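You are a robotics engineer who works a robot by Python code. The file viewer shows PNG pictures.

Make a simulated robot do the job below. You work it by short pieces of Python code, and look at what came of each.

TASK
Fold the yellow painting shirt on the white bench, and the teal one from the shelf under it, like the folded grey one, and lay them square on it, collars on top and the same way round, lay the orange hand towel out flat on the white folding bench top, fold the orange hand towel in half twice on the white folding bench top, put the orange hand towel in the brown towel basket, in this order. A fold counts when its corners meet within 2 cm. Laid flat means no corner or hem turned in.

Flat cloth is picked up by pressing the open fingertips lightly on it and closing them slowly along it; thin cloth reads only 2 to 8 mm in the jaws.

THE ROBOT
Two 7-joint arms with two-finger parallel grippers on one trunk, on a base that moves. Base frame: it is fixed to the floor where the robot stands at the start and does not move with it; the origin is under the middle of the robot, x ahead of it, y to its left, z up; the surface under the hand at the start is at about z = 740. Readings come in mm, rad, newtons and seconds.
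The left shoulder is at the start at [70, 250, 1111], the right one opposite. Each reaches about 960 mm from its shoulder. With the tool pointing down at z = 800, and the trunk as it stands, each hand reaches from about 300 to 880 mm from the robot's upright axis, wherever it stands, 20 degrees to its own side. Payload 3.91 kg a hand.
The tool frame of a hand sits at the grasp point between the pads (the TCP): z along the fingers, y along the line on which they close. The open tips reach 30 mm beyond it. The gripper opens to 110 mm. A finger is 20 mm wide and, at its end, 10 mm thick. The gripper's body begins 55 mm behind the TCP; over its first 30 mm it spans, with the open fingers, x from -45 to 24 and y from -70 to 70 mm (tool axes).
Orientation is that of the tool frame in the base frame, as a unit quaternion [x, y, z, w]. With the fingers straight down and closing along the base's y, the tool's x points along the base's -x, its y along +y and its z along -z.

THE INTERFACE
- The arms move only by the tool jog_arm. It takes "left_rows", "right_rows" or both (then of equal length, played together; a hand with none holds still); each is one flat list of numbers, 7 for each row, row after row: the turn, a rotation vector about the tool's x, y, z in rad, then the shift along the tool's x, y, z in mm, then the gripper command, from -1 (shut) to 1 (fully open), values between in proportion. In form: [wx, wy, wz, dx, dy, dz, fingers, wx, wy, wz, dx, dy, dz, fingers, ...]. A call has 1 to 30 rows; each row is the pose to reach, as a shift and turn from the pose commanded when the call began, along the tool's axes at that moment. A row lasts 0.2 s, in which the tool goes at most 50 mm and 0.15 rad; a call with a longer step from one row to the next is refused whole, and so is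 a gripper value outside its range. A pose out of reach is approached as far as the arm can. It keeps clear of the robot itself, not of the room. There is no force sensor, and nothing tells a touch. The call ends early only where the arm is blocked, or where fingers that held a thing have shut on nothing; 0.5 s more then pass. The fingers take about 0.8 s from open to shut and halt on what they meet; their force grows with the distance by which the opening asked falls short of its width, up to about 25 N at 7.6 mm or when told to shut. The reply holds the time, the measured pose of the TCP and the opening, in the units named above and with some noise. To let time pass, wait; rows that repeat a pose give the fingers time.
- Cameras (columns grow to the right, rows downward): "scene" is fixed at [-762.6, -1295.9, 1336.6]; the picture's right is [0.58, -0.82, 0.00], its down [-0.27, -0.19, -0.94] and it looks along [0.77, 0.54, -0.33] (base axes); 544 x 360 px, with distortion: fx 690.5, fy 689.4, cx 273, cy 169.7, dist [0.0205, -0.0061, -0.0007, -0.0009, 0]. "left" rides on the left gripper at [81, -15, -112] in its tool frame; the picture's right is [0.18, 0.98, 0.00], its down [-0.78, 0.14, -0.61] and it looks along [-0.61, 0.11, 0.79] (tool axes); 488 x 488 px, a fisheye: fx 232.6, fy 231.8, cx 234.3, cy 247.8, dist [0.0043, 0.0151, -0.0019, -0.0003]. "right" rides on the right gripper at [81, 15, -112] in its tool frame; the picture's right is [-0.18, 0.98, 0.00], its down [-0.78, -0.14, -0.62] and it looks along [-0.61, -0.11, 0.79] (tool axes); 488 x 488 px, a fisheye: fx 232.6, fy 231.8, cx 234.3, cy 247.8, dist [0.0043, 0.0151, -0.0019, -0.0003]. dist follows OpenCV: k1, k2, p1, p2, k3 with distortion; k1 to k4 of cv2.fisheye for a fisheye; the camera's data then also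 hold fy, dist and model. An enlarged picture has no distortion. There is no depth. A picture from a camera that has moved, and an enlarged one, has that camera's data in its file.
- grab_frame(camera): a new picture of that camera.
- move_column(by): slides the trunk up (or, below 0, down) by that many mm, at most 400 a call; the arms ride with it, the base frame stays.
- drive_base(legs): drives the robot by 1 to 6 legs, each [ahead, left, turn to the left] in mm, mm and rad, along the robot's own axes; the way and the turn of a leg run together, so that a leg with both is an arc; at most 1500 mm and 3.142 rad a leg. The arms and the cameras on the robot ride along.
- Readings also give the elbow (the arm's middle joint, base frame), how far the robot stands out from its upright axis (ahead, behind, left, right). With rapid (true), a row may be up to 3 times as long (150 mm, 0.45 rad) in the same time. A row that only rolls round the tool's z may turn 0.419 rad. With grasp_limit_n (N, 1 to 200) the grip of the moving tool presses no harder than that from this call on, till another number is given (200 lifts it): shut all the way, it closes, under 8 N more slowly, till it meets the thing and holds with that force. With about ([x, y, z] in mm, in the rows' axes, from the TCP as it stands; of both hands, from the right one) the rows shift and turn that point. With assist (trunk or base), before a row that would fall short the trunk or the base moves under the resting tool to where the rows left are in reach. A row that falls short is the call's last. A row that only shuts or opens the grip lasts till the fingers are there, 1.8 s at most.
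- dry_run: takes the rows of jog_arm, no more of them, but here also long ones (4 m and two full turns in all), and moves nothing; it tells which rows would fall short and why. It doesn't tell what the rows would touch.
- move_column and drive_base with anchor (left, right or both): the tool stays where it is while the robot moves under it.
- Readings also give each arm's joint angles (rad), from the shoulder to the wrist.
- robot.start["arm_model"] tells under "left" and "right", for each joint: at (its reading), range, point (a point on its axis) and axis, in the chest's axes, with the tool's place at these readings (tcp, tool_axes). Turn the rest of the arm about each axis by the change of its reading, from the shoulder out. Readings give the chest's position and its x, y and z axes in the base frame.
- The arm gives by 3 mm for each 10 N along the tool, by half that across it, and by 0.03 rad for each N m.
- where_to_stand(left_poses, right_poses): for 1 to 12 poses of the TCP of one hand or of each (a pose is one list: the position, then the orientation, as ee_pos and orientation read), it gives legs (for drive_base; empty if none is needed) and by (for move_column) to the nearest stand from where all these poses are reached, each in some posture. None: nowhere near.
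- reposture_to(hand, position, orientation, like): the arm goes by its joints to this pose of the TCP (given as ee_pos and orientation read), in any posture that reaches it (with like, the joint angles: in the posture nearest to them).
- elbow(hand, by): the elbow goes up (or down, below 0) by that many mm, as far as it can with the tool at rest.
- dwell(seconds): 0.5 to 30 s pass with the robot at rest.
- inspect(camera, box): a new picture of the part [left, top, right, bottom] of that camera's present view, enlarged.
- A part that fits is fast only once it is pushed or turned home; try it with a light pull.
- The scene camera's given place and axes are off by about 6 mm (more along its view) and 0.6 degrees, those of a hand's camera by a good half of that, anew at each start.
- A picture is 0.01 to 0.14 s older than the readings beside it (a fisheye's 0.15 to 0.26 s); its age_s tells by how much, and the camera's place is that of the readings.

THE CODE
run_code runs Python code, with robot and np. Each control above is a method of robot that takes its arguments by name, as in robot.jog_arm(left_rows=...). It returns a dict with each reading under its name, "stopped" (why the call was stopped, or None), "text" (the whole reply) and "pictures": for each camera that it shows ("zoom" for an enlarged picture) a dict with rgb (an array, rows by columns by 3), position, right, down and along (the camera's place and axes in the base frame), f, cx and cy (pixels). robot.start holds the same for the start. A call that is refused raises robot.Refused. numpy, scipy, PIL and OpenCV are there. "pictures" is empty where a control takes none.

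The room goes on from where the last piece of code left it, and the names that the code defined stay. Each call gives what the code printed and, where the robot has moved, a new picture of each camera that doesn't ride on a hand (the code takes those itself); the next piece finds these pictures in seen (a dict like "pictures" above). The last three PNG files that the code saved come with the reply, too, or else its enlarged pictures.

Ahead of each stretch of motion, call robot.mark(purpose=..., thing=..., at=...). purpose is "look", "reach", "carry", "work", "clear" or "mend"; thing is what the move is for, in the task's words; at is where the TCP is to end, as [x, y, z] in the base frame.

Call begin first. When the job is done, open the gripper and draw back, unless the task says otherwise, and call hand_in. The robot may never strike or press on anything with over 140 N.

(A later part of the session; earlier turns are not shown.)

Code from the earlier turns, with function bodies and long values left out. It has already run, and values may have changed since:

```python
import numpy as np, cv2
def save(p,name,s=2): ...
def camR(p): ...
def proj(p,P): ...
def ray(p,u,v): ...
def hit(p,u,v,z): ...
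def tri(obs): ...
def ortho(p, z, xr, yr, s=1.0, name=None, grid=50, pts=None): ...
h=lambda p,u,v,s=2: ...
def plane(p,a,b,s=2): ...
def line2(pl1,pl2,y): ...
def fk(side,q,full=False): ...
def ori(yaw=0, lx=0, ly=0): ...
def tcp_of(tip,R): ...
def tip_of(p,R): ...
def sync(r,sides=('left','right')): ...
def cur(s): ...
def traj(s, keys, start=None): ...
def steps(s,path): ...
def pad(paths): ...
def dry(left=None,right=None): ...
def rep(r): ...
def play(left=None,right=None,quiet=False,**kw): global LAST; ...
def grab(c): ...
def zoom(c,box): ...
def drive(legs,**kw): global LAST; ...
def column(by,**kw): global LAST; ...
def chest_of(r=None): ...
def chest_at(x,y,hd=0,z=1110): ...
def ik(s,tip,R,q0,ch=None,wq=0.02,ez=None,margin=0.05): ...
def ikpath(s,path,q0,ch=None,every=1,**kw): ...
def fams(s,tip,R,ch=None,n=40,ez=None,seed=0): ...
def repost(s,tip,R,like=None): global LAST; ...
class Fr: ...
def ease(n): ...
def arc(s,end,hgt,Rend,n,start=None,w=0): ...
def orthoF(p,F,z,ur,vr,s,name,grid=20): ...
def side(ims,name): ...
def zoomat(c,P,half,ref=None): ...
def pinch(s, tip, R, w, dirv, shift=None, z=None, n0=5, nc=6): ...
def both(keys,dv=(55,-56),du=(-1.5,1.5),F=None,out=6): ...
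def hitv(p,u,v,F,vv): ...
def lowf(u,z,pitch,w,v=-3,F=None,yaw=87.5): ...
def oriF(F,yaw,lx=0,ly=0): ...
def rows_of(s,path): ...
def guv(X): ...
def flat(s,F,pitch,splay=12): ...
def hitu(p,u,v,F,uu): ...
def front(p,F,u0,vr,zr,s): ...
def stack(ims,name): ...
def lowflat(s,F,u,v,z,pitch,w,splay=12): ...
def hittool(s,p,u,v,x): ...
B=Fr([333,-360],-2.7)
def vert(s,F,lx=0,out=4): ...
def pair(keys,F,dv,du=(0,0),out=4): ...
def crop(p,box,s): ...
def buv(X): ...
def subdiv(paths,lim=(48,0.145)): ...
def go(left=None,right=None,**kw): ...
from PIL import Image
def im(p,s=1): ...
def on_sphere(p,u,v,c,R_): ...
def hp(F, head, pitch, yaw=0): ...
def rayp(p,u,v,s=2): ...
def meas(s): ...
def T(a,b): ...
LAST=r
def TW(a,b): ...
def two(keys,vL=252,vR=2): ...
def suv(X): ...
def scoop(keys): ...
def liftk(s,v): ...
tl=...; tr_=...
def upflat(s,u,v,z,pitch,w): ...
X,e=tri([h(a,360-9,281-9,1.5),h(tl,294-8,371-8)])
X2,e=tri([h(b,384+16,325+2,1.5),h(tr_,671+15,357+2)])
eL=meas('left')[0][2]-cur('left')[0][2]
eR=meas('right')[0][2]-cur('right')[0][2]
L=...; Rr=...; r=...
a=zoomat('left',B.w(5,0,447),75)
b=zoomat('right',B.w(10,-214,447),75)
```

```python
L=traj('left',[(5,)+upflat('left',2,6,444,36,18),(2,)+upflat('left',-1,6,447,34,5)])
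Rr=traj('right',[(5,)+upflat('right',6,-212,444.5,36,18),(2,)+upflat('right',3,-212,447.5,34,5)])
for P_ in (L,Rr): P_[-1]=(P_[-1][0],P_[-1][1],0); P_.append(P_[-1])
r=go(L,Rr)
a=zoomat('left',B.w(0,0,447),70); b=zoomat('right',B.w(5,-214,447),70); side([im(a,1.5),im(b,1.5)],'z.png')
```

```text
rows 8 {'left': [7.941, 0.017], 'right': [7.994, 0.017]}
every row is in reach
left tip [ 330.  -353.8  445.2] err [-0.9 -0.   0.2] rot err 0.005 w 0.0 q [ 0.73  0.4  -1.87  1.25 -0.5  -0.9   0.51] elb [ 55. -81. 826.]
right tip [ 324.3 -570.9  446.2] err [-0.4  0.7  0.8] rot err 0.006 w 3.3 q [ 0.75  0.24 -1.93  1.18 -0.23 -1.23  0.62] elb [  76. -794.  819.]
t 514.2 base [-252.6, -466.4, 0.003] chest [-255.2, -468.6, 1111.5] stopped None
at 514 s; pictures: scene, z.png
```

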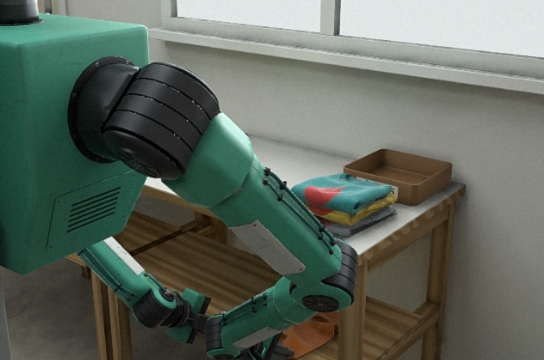

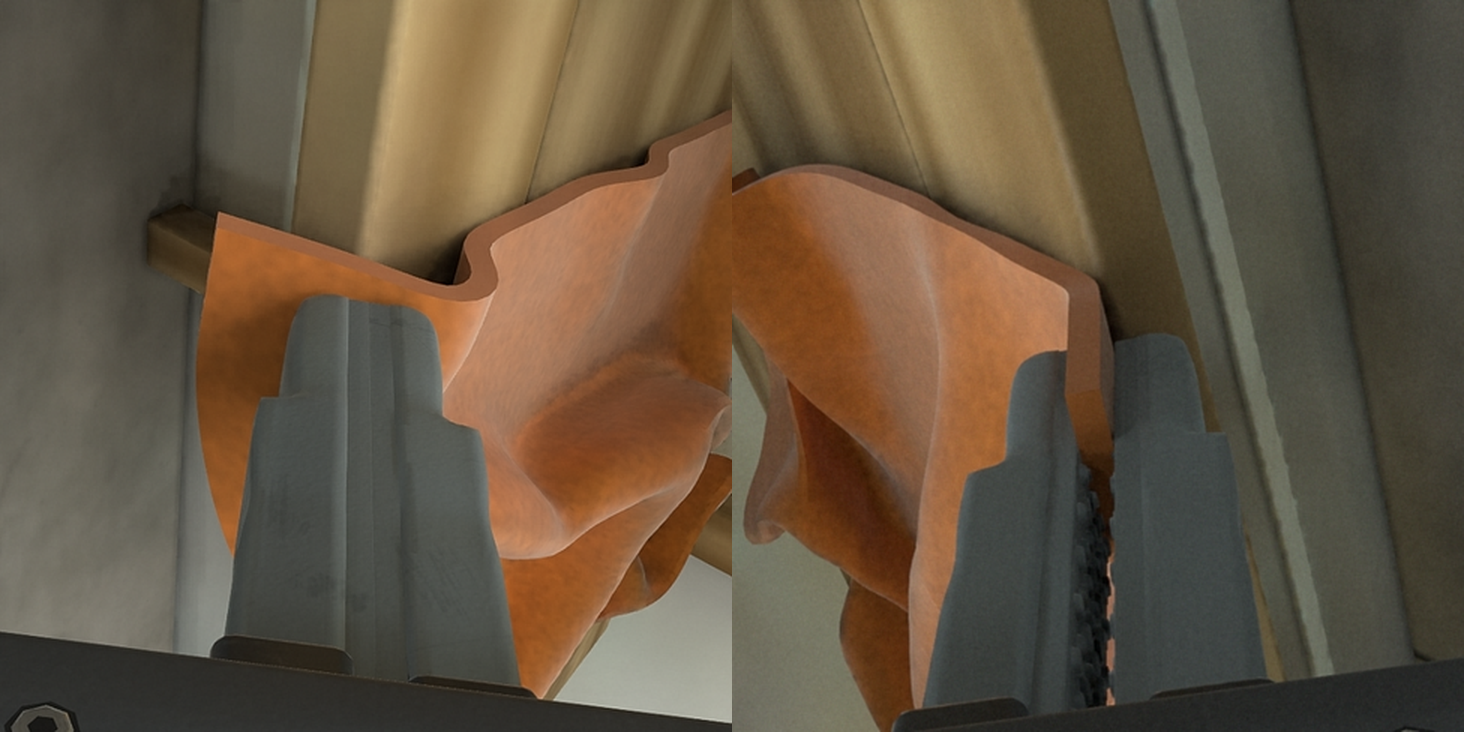

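```python
for nm,(u,v) in dict(corner=(220,213),mid=(330,258),top=(455,292),back=(480,232),far=(600,178)).items():
    print(nm,[hitv(a,(u-9)/1.5,(v-9)/1.5,B,vv).round() for vv in (20,26)])
pr=grab('right'); save(pr,'r.png')
s5=zoomat('scene',B.w(0,0,440),40); save(s5,'a.png')
```

```text
corner [array([ -5.,  20., 419.]), array([-14.,  26., 427.])]
mid [array([ -3.,  20., 438.]), array([-13.,  26., 444.])]
top [array([  3.,  20., 455.]), array([ -7.,  26., 460.])]
back [array([ 21.,  20., 449.]), array([ 10.,  26., 454.])]
far [array([ 55.,  20., 453.]), array([ 41.,  26., 458.])]
at 514 s; pictures: r.png, a.png
```

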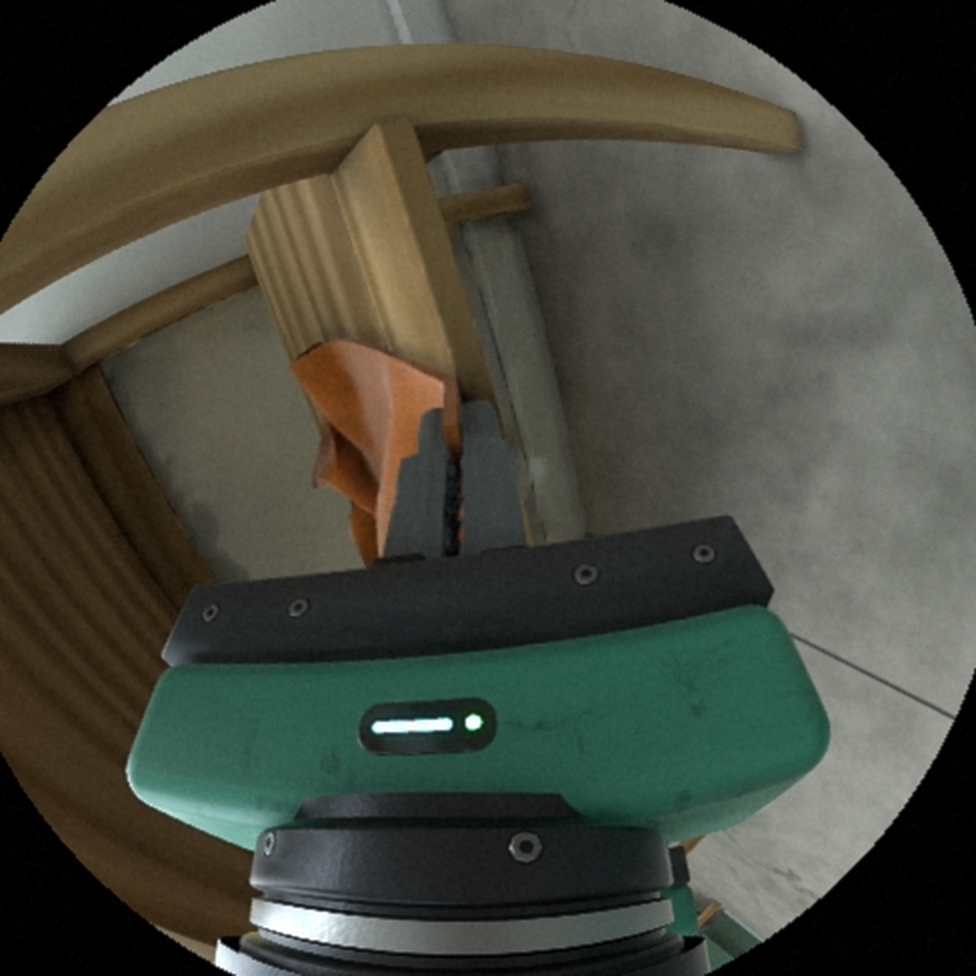

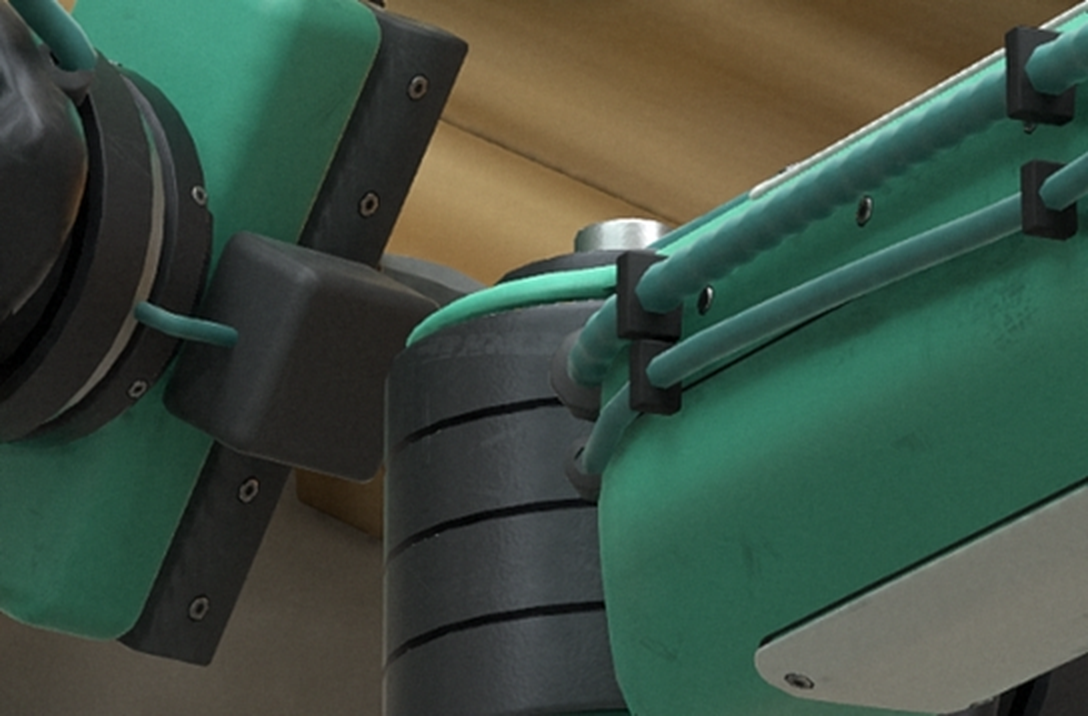

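```python
robot.mark(purpose='mend',thing='orange hand towel',at=list(map(float,B.w(-35,5,445).round())))
L=traj('left',[(2,B.w(-28,6,448),flat('left',B,28,4),10),(4,)+lowflat('left',B,-48,6,402,5,76,4)])
o=ikpath('left',L,np.array(LAST['left_joint angles']),every=5)
r=go(L,None)
a2=zoomat('left',B.w(-5,5,440),75); save(a2,'zl.png')
```

```text
0 [ 320. -353.  446.] [ 0.7   0.39 -1.87  1.25 -0.58 -0.94  0.56] e 0.0 0.000 elb [ 48. -80. 819.] wr [ 133. -331.  560.]
5 [ 289. -352.  440.] [ 0.54  0.24 -1.96  0.9  -1.07 -1.28  0.98] e 0.0 0.000 elb [   5. -137.  770.] wr [  71. -327.  459.]
rows 6 {'left': [15.243, 0.1]}
every row is in reach
left tip [ 287.6 -351.8  440. ] err [-1.   0.3  0.2] rot err 0.003 w 76.5 q [ 0.52  0.26 -1.92  0.91 -1.1  -1.28  0.97] elb [  -0. -134.  770.]
right tip [ 324.5 -571.   446.6] err [-0.1  0.6  1.2] rot err 0.005 w 3.0 q [ 0.76  0.24 -1.95  1.18 -0.22 -1.23  0.64] elb [  78. -793.  822.]
t 515.8 base [-252.7, -466.4, 0.003] chest [-255.6, -468.9, 1111.6] stopped None
at 516 s; pictures: scene, zl.png
```

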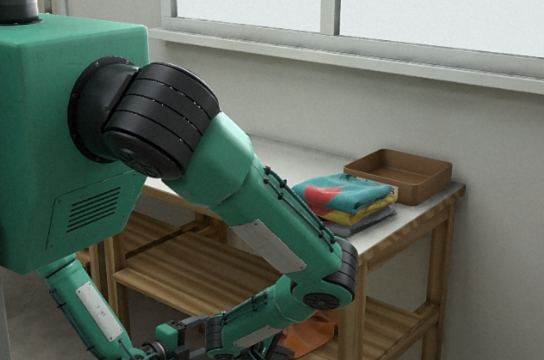

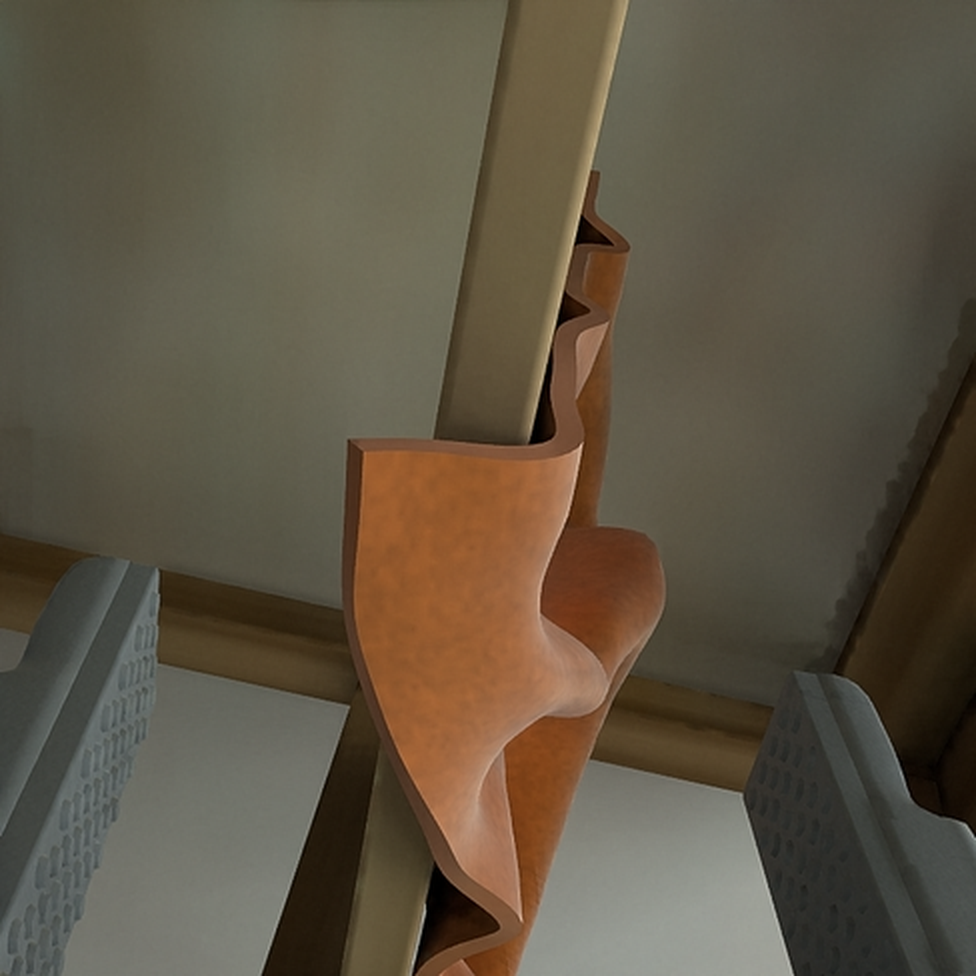

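```python
tip,R,w=meas('left'); y=R.apply([0,1,0]); sg=1 if y[2]>0 else -1
off=np.array([158,568])-np.array(proj(a2,tip+R.apply([10,-sg*w/2,0])))*2; print(off)
for nm,(u,v) in dict(corner=(363,451),cornerb=(349,440),top=(581,443),e1=(356,600),e2=(385,730)).items():
    print(nm,[hitu(a2,(u-off[0])/2,(v-off[1])/2,B,uu).round() for uu in (-12,-6)])
for nm,(u,v) in dict(railbot=(438,430),railtop=(538,400)).items():
    print(nm,hitu(a2,(u-off[0])/2,(v-off[1])/2,B,-1).round())
```

```text
[4.73994933 9.4363804 ]
corner [array([-12.,  19., 420.]), array([ -6.,  16., 420.])]
cornerb [array([-12.,  20., 418.]), array([ -6.,  17., 417.])]
top [array([-12.,  26., 449.]), array([ -6.,  24., 450.])]
e1 [array([-12.,  -4., 422.]), array([ -6.,  -8., 421.])]
e2 [array([-12., -27., 429.]), array([ -6., -31., 429.])]
railbot [ -1.  19. 429.]
railtop [ -1.  27. 443.]
at 516 s; pictures: none, as the robot has not moved
```

```python
def lf(u,z,w,p=0): return lowflat('left',B,u,2,z,p,w,4)
L=traj('left',[(3,)+lf(9,408,70),(1,)+lf(9,418,70),(1,)+lf(1,422,70),(1,)+lf(-6,428,66),(1,)+lf(-10,436,58),(1,)+lf(-10,443,48)])
r=go(L,None)
a2=zoomat('left',B.w(-10,5,445),65); save(a2,'zl.png')
```

```text
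rows 8 {'left': [25.88, 0.029]}
every row is in reach
left tip [ 322.3 -357.2  467.5] err [-0.8  0.4  0.5] rot err 0.003 w 48.3 q [ 0.57  0.23 -1.93  0.87 -1.12 -1.31  1.  ] elb [  17. -144.  777.]
right tip [ 324.5 -571.   446.6] err [-0.1  0.6  1.2] rot err 0.005 w 3.0 q [ 0.76  0.24 -1.95  1.18 -0.22 -1.23  0.64] elb [  78. -793.  821.]
t 517.7 base [-252.7, -466.4, 0.003] chest [-255.6, -468.8, 1111.4] stopped None
at 518 s; pictures: scene, zl.png
```

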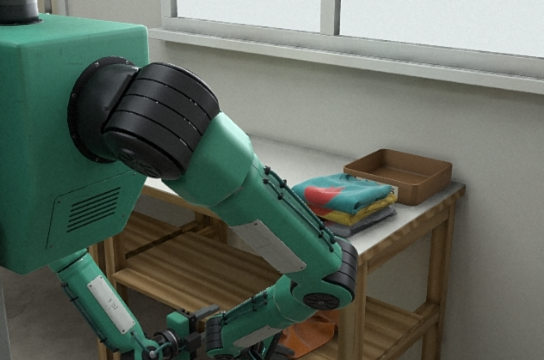

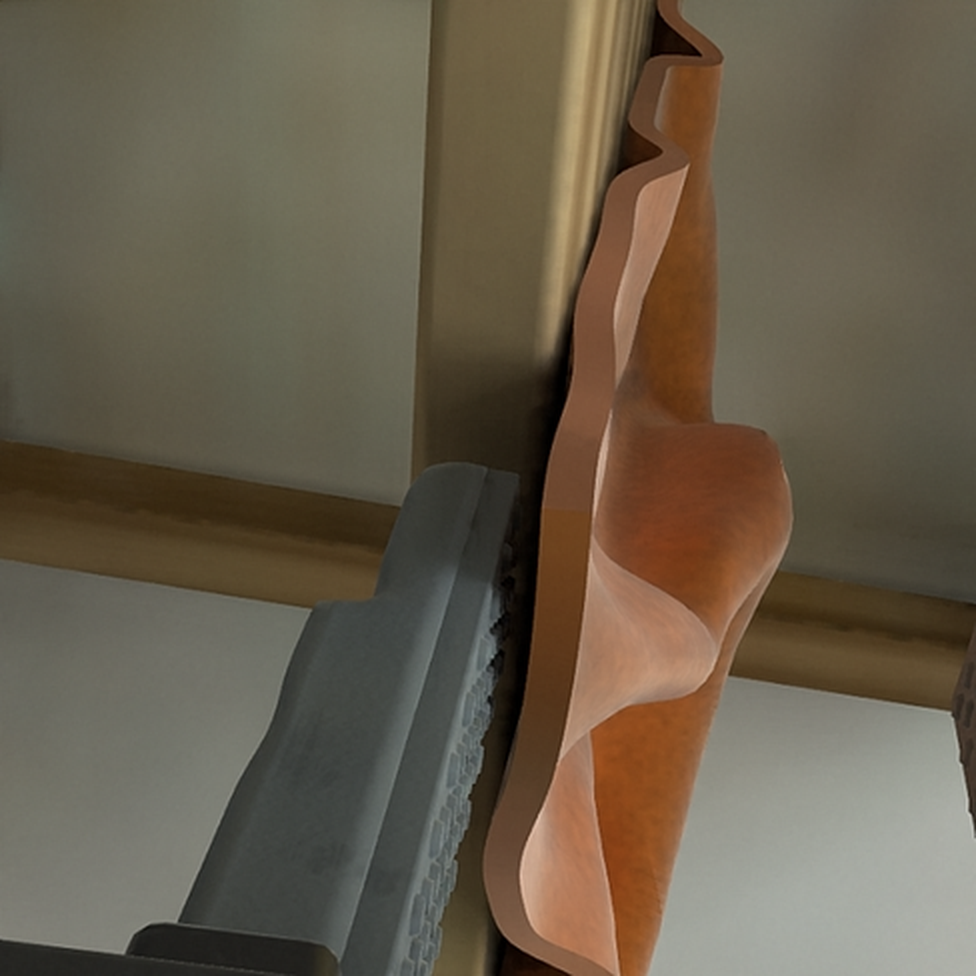

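```python
L=traj('left',[(3,)+lf(-9,444,5)]); L[-1]=(L[-1][0],L[-1][1],0); L.append(L[-1])
r=go(L,None)
a2=zoomat('left',B.w(-10,5,445),65); save(a2,'zl.png')
print(buv(cur('left')[0]),buv(cur('right')[0]))
```

```text
rows 4 {'left': [9.882, 0.0]}
every row is in reach
left tip [ 323.3 -357.6  447. ] err [-0.8 -0.1  0.5] rot err 0.005 w 3.0 q [ 0.54  0.17 -1.94  0.72 -1.14 -1.29  1.08] elb [   8. -170.  767.]
right tip [ 324.5 -571.   446.5] err [-0.1  0.6  1.1] rot err 0.005 w 3.0 q [ 0.76  0.24 -1.95  1.18 -0.22 -1.23  0.64] elb [  78. -793.  821.]
t 518.7 base [-252.7, -466.4, 0.003] chest [-255.6, -468.9, 1111.4] stopped None
[ -9.   2. 446.] [   2. -212.  445.]
at 519 s; pictures: scene, zl.png
```

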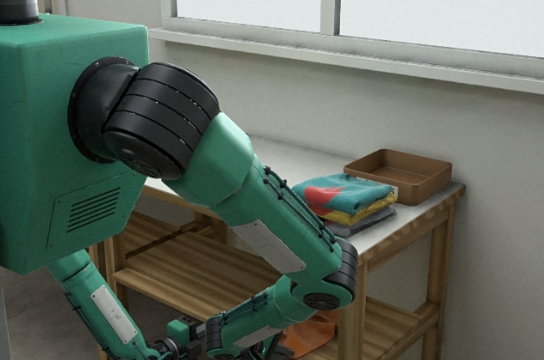

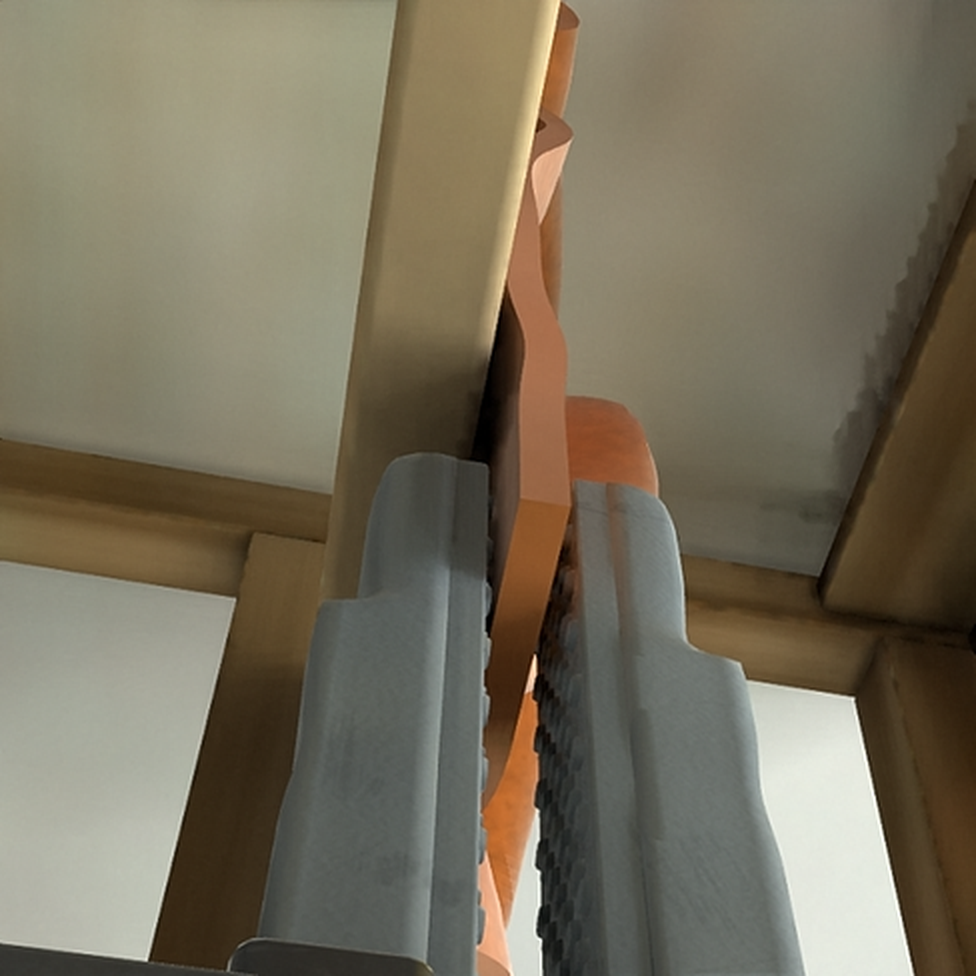

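```python
robot.mark(purpose='carry',thing='orange hand towel',at=list(map(float,B.w(-100,-105,900).round())))
L=traj('left',[(4,B.w(-45,6,500),flat('left',B,25,3),0),(5,B.w(-95,14,620),flat('left',B,50,2),0),(5,B.w(-105,20,760),flat('left',B,75,0),0),(4,B.w(-100,22,870),vert('left',B,0,3),0)])
Rr=traj('right',[(4,B.w(-45,-216,500),flat('right',B,40,-7),0),(5,B.w(-95,-224,620),flat('right',B,55,-3),0),(5,B.w(-105,-228,760),flat('right',B,75,0),0),(4,B.w(-100,-230,870),vert('right',B,0,3),0)])
o=ikpath('left',L,np.array(LAST['left_joint angles']),every=6)
r=go(L,Rr)
if r is not None:
    pl=grab('left'); pr=grab('right'); side([im(pl,1.5),im(pr,1.5)],'lr.png')
    s5=zoomat('scene',B.w(-100,-105,720),150); save(s5,'a.png')
```

```text
0 [ 320. -357.  452.] [ 0.58  0.25 -1.92  0.91 -1.05 -1.21  0.95] e 0.0 0.000 elb [  18. -137.  779.] wr [ 103. -332.  476.]
6 [ 254. -346.  567.] [ 0.84  0.61 -1.88  1.83 -0.24 -1.19  0.27] e 0.0 0.000 elb [ 57.  -3. 880.] wr [  86. -330.  709.]
12 [ 230. -336.  732.] [ 1.21  0.71 -1.68  2.15  0.79 -1.39 -0.09] e 0.0 0.000 elb [103.  31. 996.] wr [ 154. -332.  939.]
17 [ 234. -333.  870.] [ 1.42  0.71 -1.45  2.04  1.49 -1.59 -0.3 ] e 0.0 0.000 elb [ 122.   30. 1065.] wr [ 235. -322. 1090.]
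rows 18 {'left': [36.589, 0.109], 'right': [36.589, 0.071]}
every row is in reach
left tip [ 233.9 -333.4  870.9] err [-0.3 -0.1  0.9] rot err 0.007 w 3.0 q [ 1.39  0.71 -1.41  2.06  1.48 -1.62 -0.29] elb [ 120.   30. 1059.]
right tip [ 222.5 -585.2  870.2] err [ 0.2 -0.1  0.2] rot err 0.002 w 3.0 q [ 1.42  0.69 -1.46  2.09  1.48 -1.59 -0.13] elb [ 132. -956. 1067.]
t 522.8 base [-252.7, -466.4, 0.003] chest [-254.3, -468.7, 1111.4] stopped None
at 525 s; pictures: scene, lr.png, a.png
```

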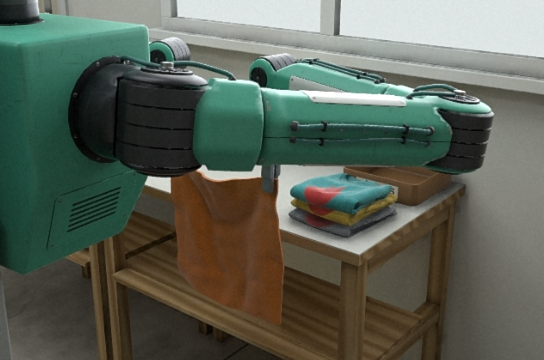

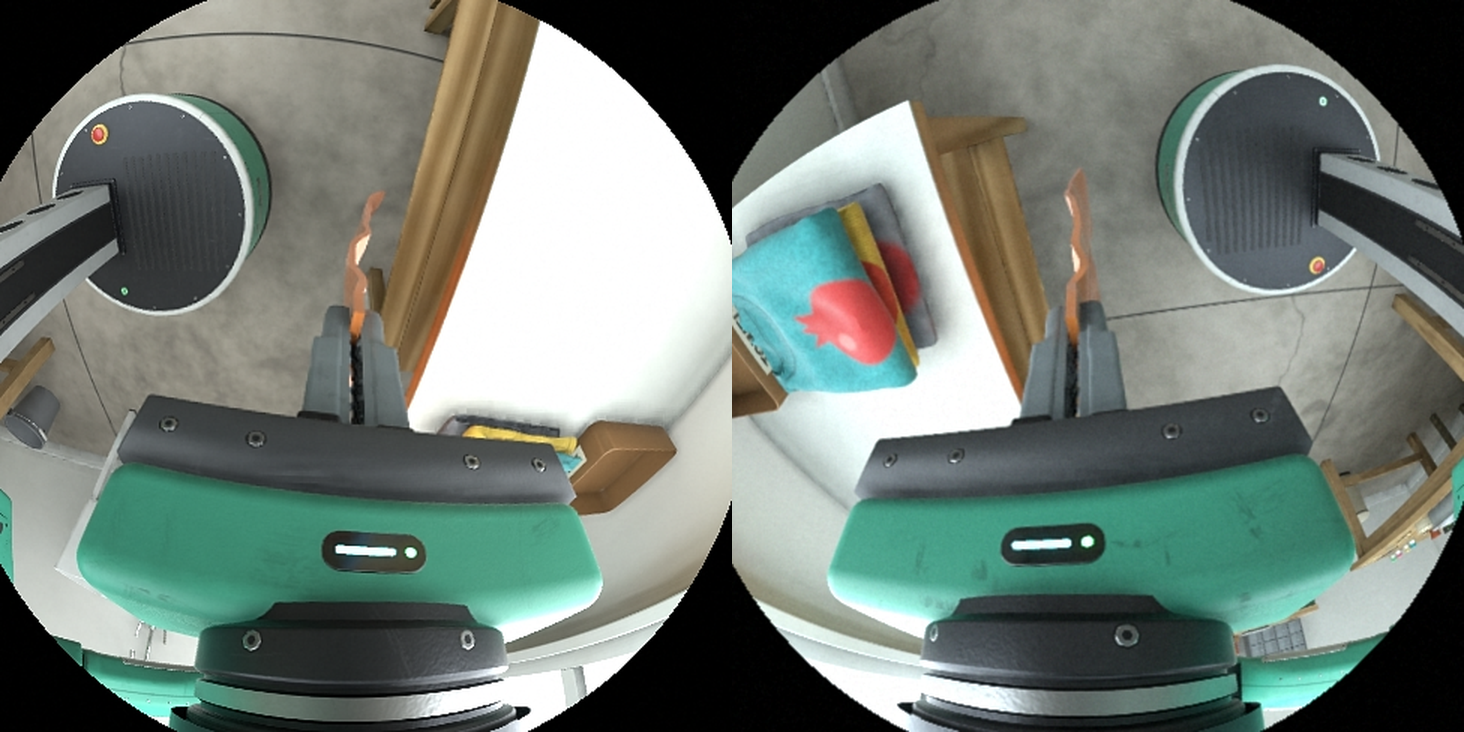

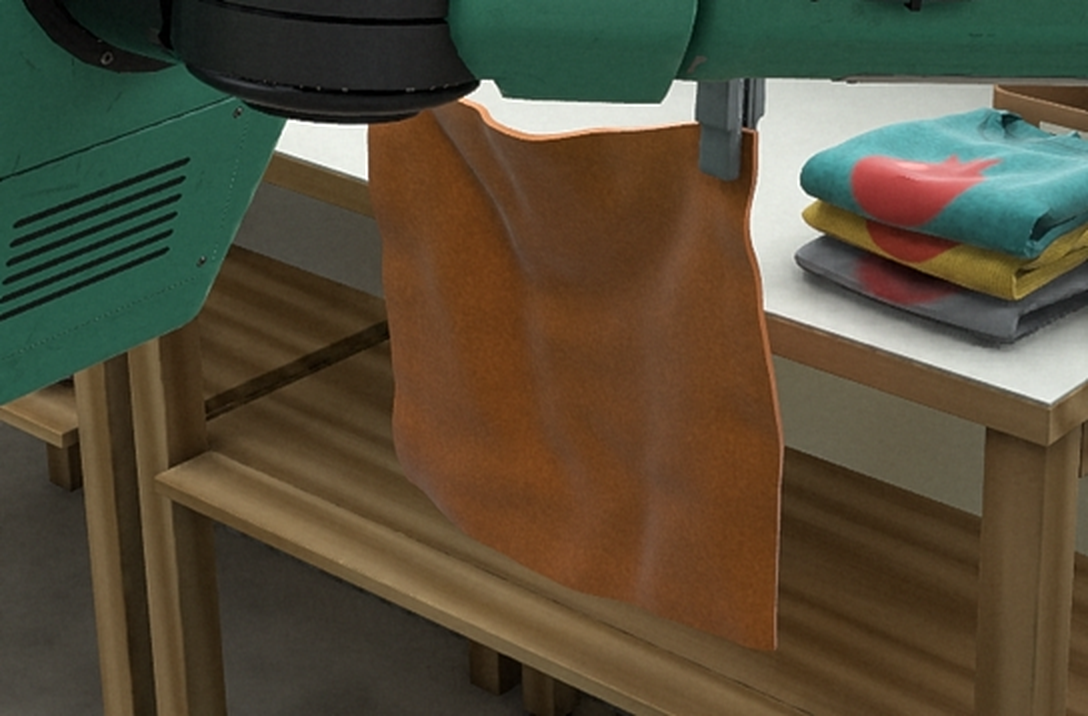

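```python
s5=zoomat('scene',B.w(-100,-105,720),150); pl=grab('left'); pr=grab('right'); save(s5,'a.png')
for nm,o in dict(BL=[h(pl,383,192,1.5),h(s5,395,452)],BR=[h(pr,1080-732,170,1.5),h(s5,776,650)]).items():
    X,e=tri(o); print(nm,buv(X),e)
print(hitu(s5,757/2,130/2,B,-100),hitu(s5,776/2,650/2,B,-100),hitu(s5,395/2,452/2,B,-90), hitu(s5,720/2,180/2,B,-110))
```

```text
BL [-74.  40. 605.] [5.6, 5.6]
BR [-100. -267.  591.] [4.5, 4.5]
[-100.         -258.69870915  893.24760307] [-100.         -272.78508507  592.58185581] [-90.          30.35763814 612.13311106] [-110.         -242.41706306  864.97666231]
at 529 s; pictures: a.png
```

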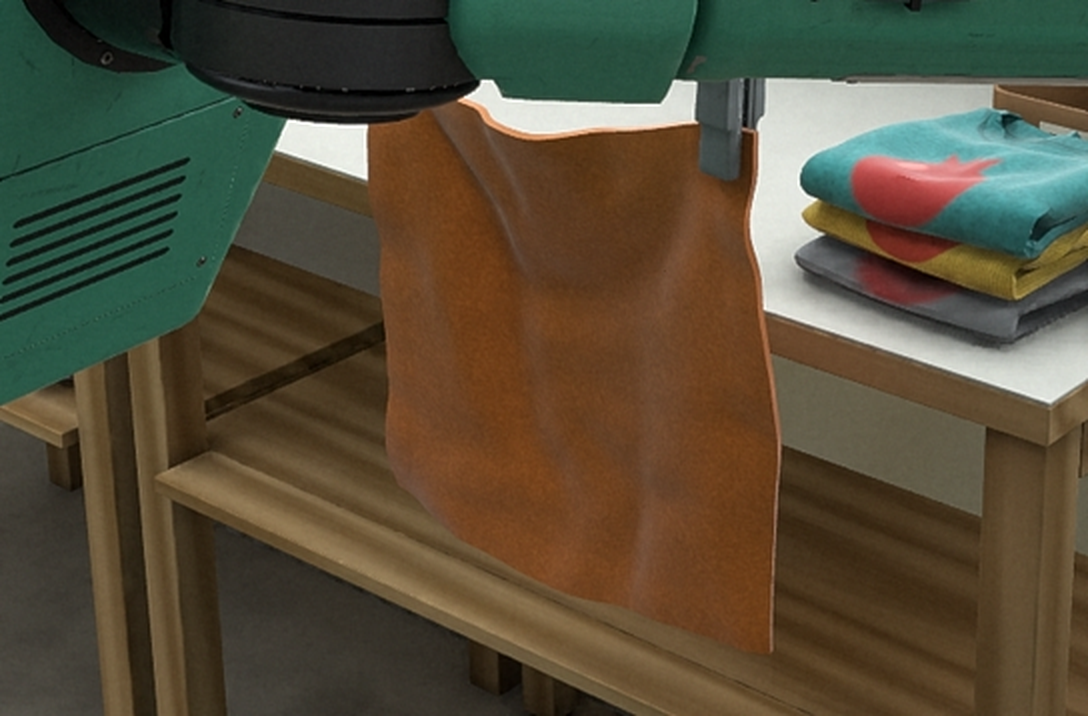

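```python
robot.mark(purpose='carry',thing='orange hand towel',at=list(map(float,B.w(315,110,785).round())))
L,Rr=pair([(4,-100,800,0,0)],B,(31,-238),out=2)
r=go(L,Rr)
r=drive([[10,213,0],[190,-9,0]])
print(buv(cur('left')[0]),buv(cur('right')[0]))
pl=grab('left'); pr=grab('right'); side([im(pl,1.5),im(pr,1.5)],'lr.png')
s5=zoomat('scene',B.w(30,110,700),120); save(s5,'a.png')
```

```text
rows 4 {'left': [24.239, 0.004], 'right': [24.199, 0.004]}
every row is in reach
left tip [ 234.  -324.5  800.5] err [-0.6 -0.1  0.5] rot err 0.006 w 3.0 q [ 1.29  0.73 -1.48  2.03  1.34 -1.54 -0.33] elb [ 109.   34. 1026.]
right tip [ 222.3 -592.2  800.5] err [0.4 0.9 0.5] rot err 0.005 w 3.0 q [ 1.33  0.7  -1.54  2.06  1.35 -1.5  -0.15] elb [ 124. -959. 1036.]
t 530.4 base [-252.7, -466.4, 0.003] chest [-254.4, -468.8, 1110.9] stopped None
left tip [ 431.8 -119.6  800. ] err [0. 0. 0.] rot err 0.000 w 3.0 q [ 1.29  0.72 -1.48  2.03  1.34 -1.54 -0.33] elb [ 307.  238. 1026.]
right tip [ 420.1 -387.7  799.8] err [0. 0. 0.] rot err 0.000 w 3.0 q [ 1.33  0.7  -1.54  2.06  1.35 -1.5  -0.16] elb [ 321. -754. 1036.]
t 533.8 base [-59.7, -266.0, 0.0] chest [-56.3, -263.6, 1110.7] stopped None
[ 87. 245. 800.] [ 88. -24. 800.]
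at 536 s; pictures: scene, lr.png, a.png
```

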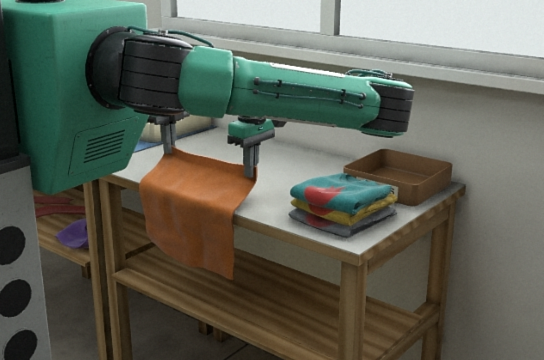

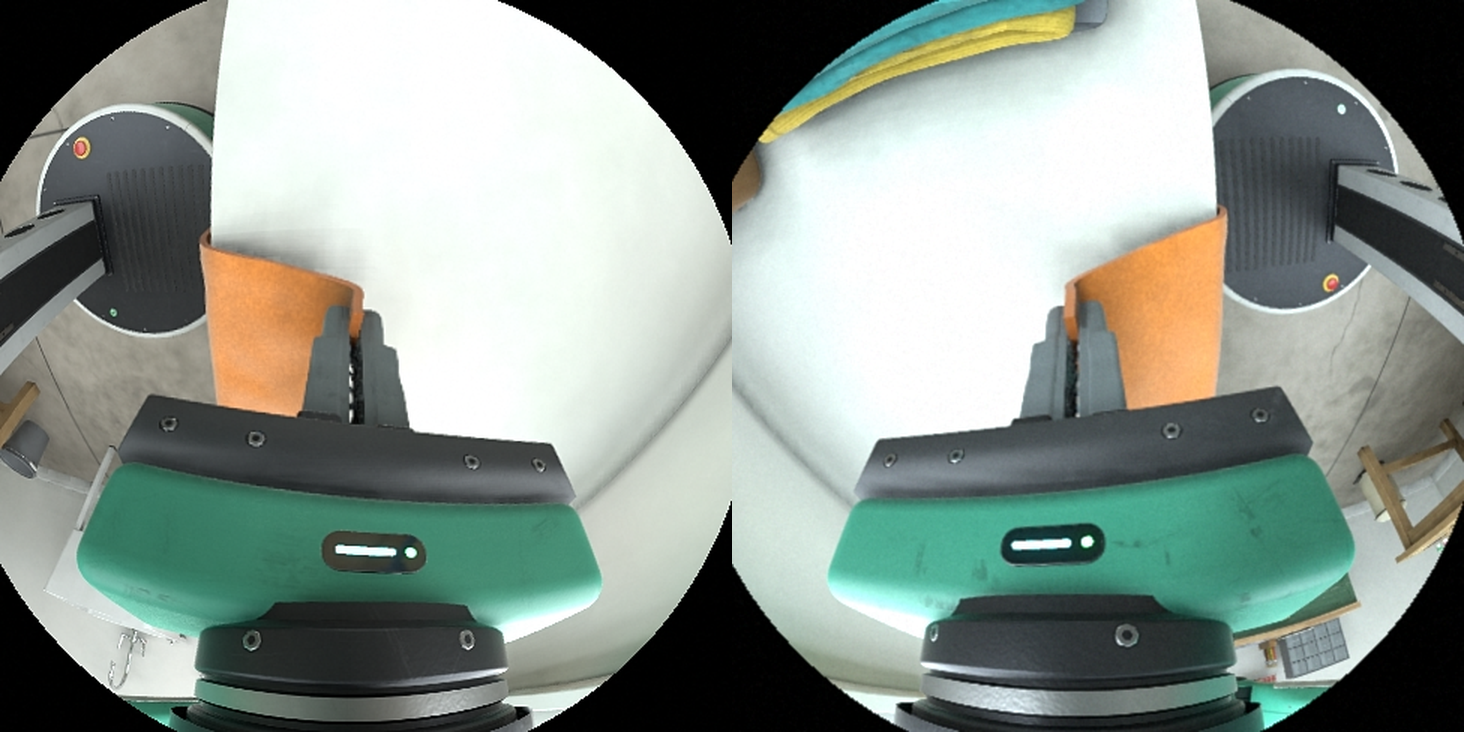

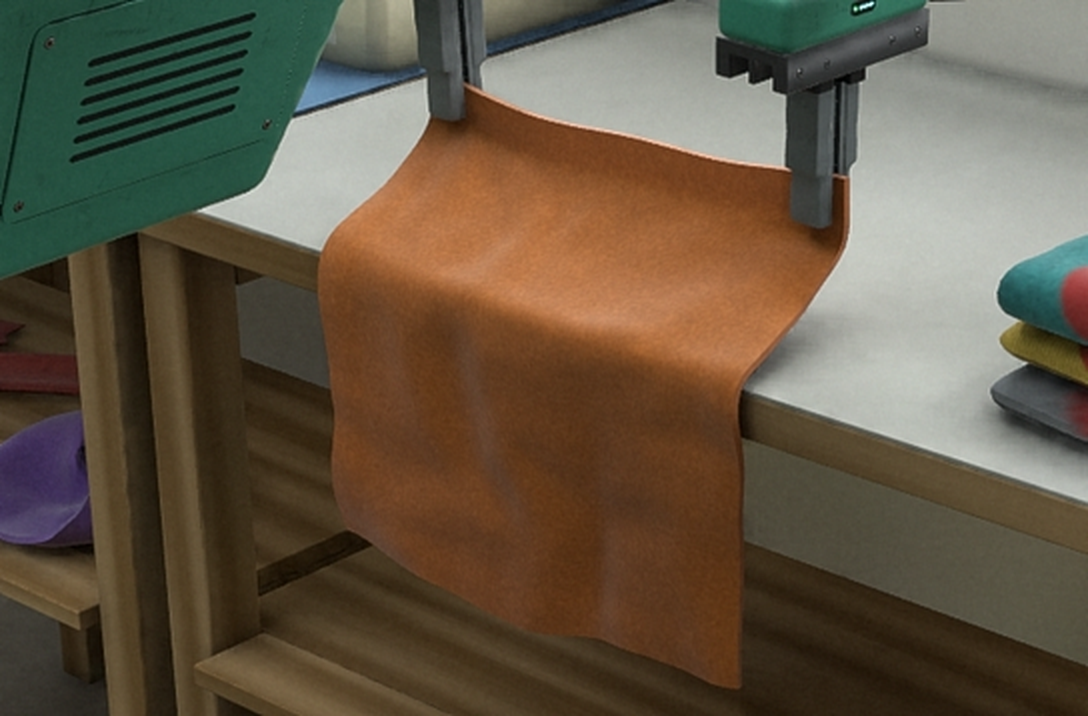

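```python
L,Rr=pair([(6,200,775,8,0),(6,296,758,15,0),(2,303,751,15,0)],B,(246,-25),out=2)
r=go(L,Rr)
if r is not None:
    robot.mark(purpose='clear',thing='orange hand towel',at=list(map(float,B.w(330,110,860).round())))
    L,Rr=pair([(2,305,754,13,22),(4,348,751,2,24),(4,335,830,-4,40)],B,(246,-25),out=2)
    r=go(L,Rr)
    pl=grab('left'); pr=grab('right')
    orthoF(pl,B,745,(0,380),(100,300),2.4,'ol.png'); orthoF(pr,B,745,(0,380),(-80,120),2.4,'or.png')
    side([Image.open('ol.png'),Image.open('or.png')],'o.png'); side([im(pl,1.5),im(pr,1.5)],'lr.png')
    s5=zoomat('scene',B.w(180,110,745),110); save(s5,'a.png')
```

```text
rows 14 {'left': [26.033, 0.024], 'right': [25.813, 0.023]}
every row is in reach
left tip [ 646.8 -129.1  751.5] err [-0.4 -0.6  0.5] rot err 0.004 w 3.0 q [ 1.32  0.26 -1.46  0.87  1.53 -1.65 -1.01] elb [ 388.   70. 1017.]
right tip [ 634.1 -398.5  752.7] err [-0.4  0.7  1.7] rot err 0.005 w 3.0 q [ 1.33  0.32 -1.5   0.98  1.58 -1.61 -0.87] elb [ 385. -619. 1021.]
t 542.2 base [-59.9, -266.0, 0.0] chest [-55.8, -263.7, 1110.8] stopped None
rows 10 {'left': [27.656, 0.048], 'right': [27.656, 0.048]}
every row is in reach
left tip [ 678.3 -129.5  830.4] err [-1.   0.5  0.4] rot err 0.004 w 40.2 q [ 1.42  0.39 -1.46  1.18  1.4  -1.49 -0.84] elb [ 380.  123. 1057.]
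right tip [ 665.7 -401.   830.8] err [-0.7 -0.3  0.8] rot err 0.003 w 39.9 q [ 1.44  0.44 -1.5   1.26  1.42 -1.47 -0.71] elb [ 378. -665. 1065.]
t 544.6 base [-59.9, -266.0, 0.0] chest [-55.9, -263.6, 1110.4] stopped None
at 545 s; pictures: scene, o.png, lr.png, a.png
```

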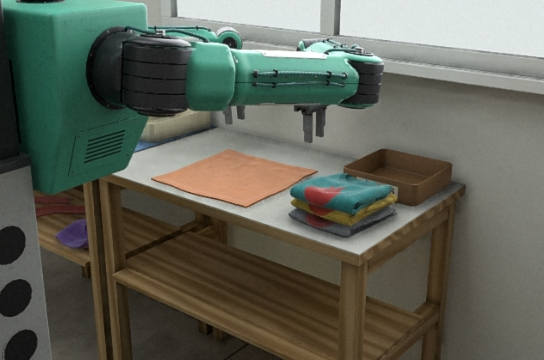

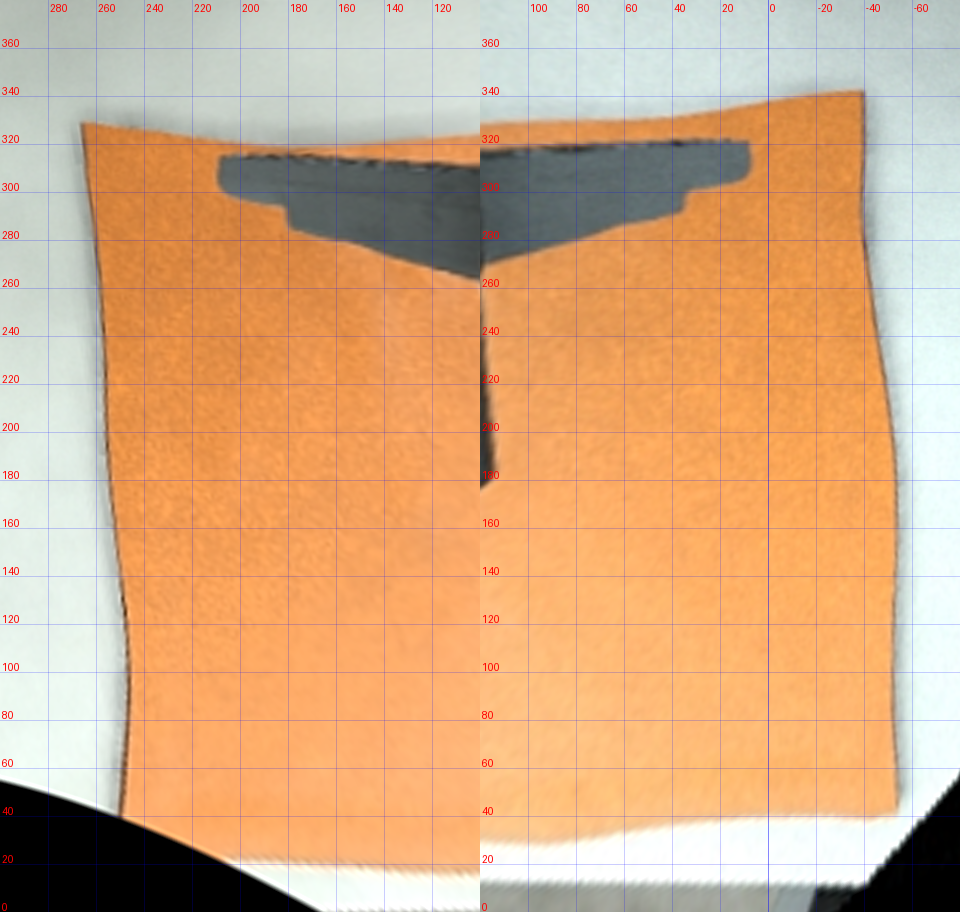

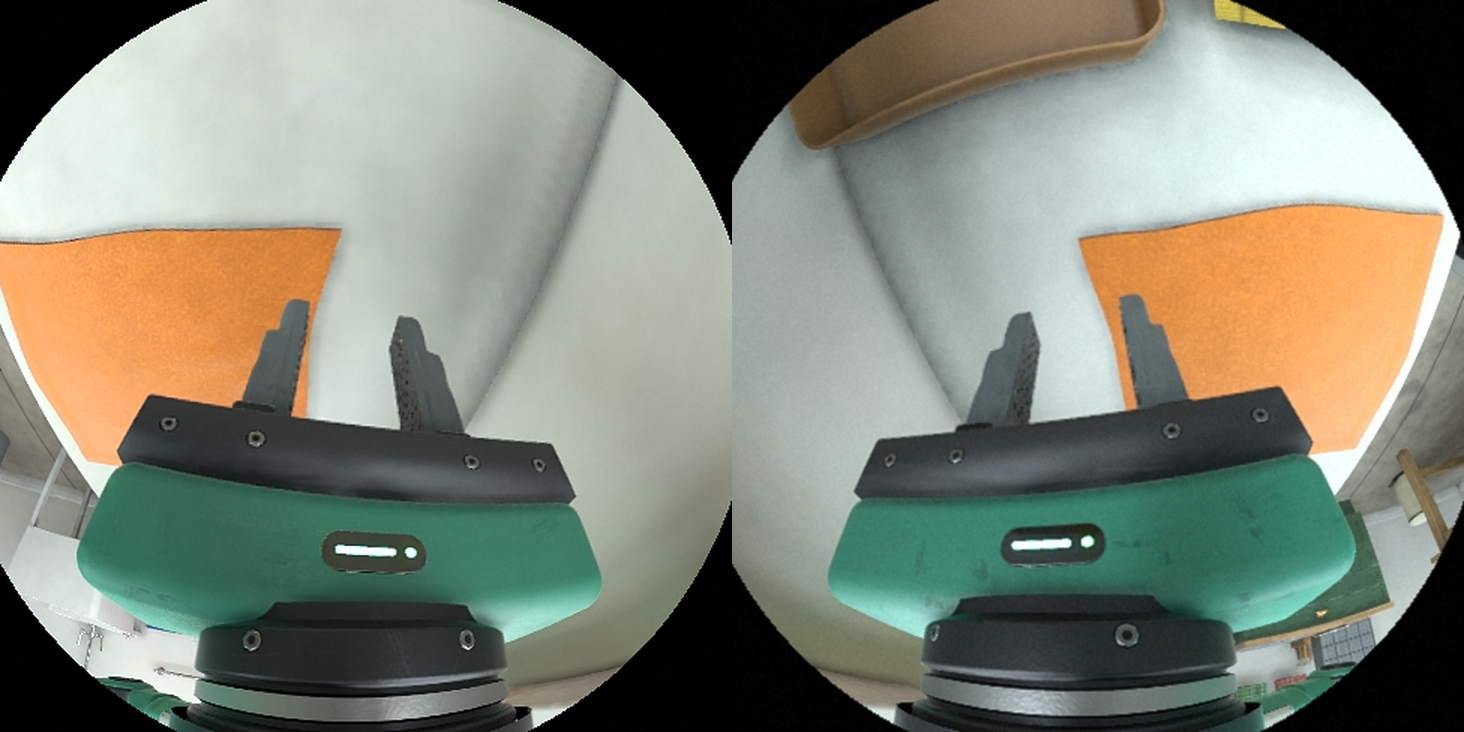

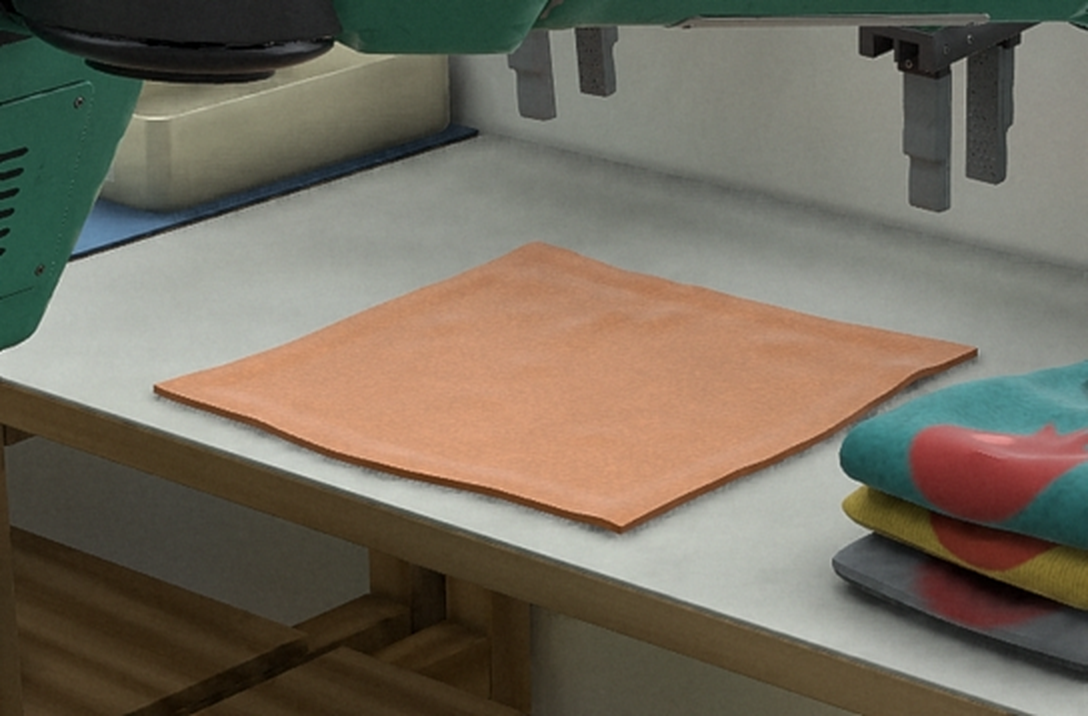

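```python
sflat=s5
Cs={nm:buv(hit(s5,u/2,v/2,746)) for nm,(u,v) in dict(NL=(154,385),FL=(533,242),FR=(977,349),NR=(622,526)).items()}; print(Cs)
T1=Fr(list(B.w(0,100,0)[:2]),B.deg+2.0)
def tuv(X):
    a=T1.uv(X); return np.round([a[0],a[1],X[2]],1)
robot.mark(purpose='reach',thing='orange hand towel left corners',at=list(map(float,B.w(315,252,800).round())))
RL=oriF(T1,0,0,6); RR=oriF(T1,0,0,6)
L=traj('left',[(14,B.w(315,252,785),RL,40)])
Rr=traj('right',[(7,B.w(150,60,850),oriF(T1,45,0,0),40),(7,B.w(44,238,785),RR,40)])
r=go(L,Rr)
if r is not None:
    zl7=zoomat('left',B.w(315,255,746),90); zr7=zoomat('right',B.w(44,240,746),90)
    orthoF(zl7,T1,746,(270,370),(100,200),6,'ol.png',grid=10); orthoF(zr7,T1,746,(0,100),(100,200),6,'or.png',grid=10)
    side([Image.open('ol.png'),Image.open('or.png')],'o.png'); side([im(zl7,1.5),im(zr7,1.5)],'z.png')
    print(tuv(cur('left')[0]),tuv(cur('right')[0]))
```

```text
{'NL': array([ 29., 235., 746.]), 'FL': array([321., 240., 746.]), 'FR': array([326., -60., 746.]), 'NR': array([ 32., -68., 746.])}
rows 14 {'left': [5.252, 0.115], 'right': [41.888, 0.113]}
every row is in reach
left tip [ 659.2 -123.3  785.5] err [-0.3 -0.2  0.5] rot err 0.003 w 40.2 q [ 1.31  0.42 -1.37  1.18  1.39 -1.48  0.72] elb [ 368.  134. 1017.]
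right tip [ 387.  -123.3  784.9] err [-1.2  1.1 -0.1] rot err 0.005 w 39.9 q [ 1.32 -0.05 -1.59  1.6   1.32 -1.68  1.67] elb [ 395. -471. 1010.]
t 548.6 base [-59.9, -266.0, 0.0] chest [-56.2, -262.5, 1110.6] stopped None
[320.1 140.9 785. ] [ 48.8 136.4 785. ]
at 549 s; pictures: scene, or.png, o.png, z.png
```

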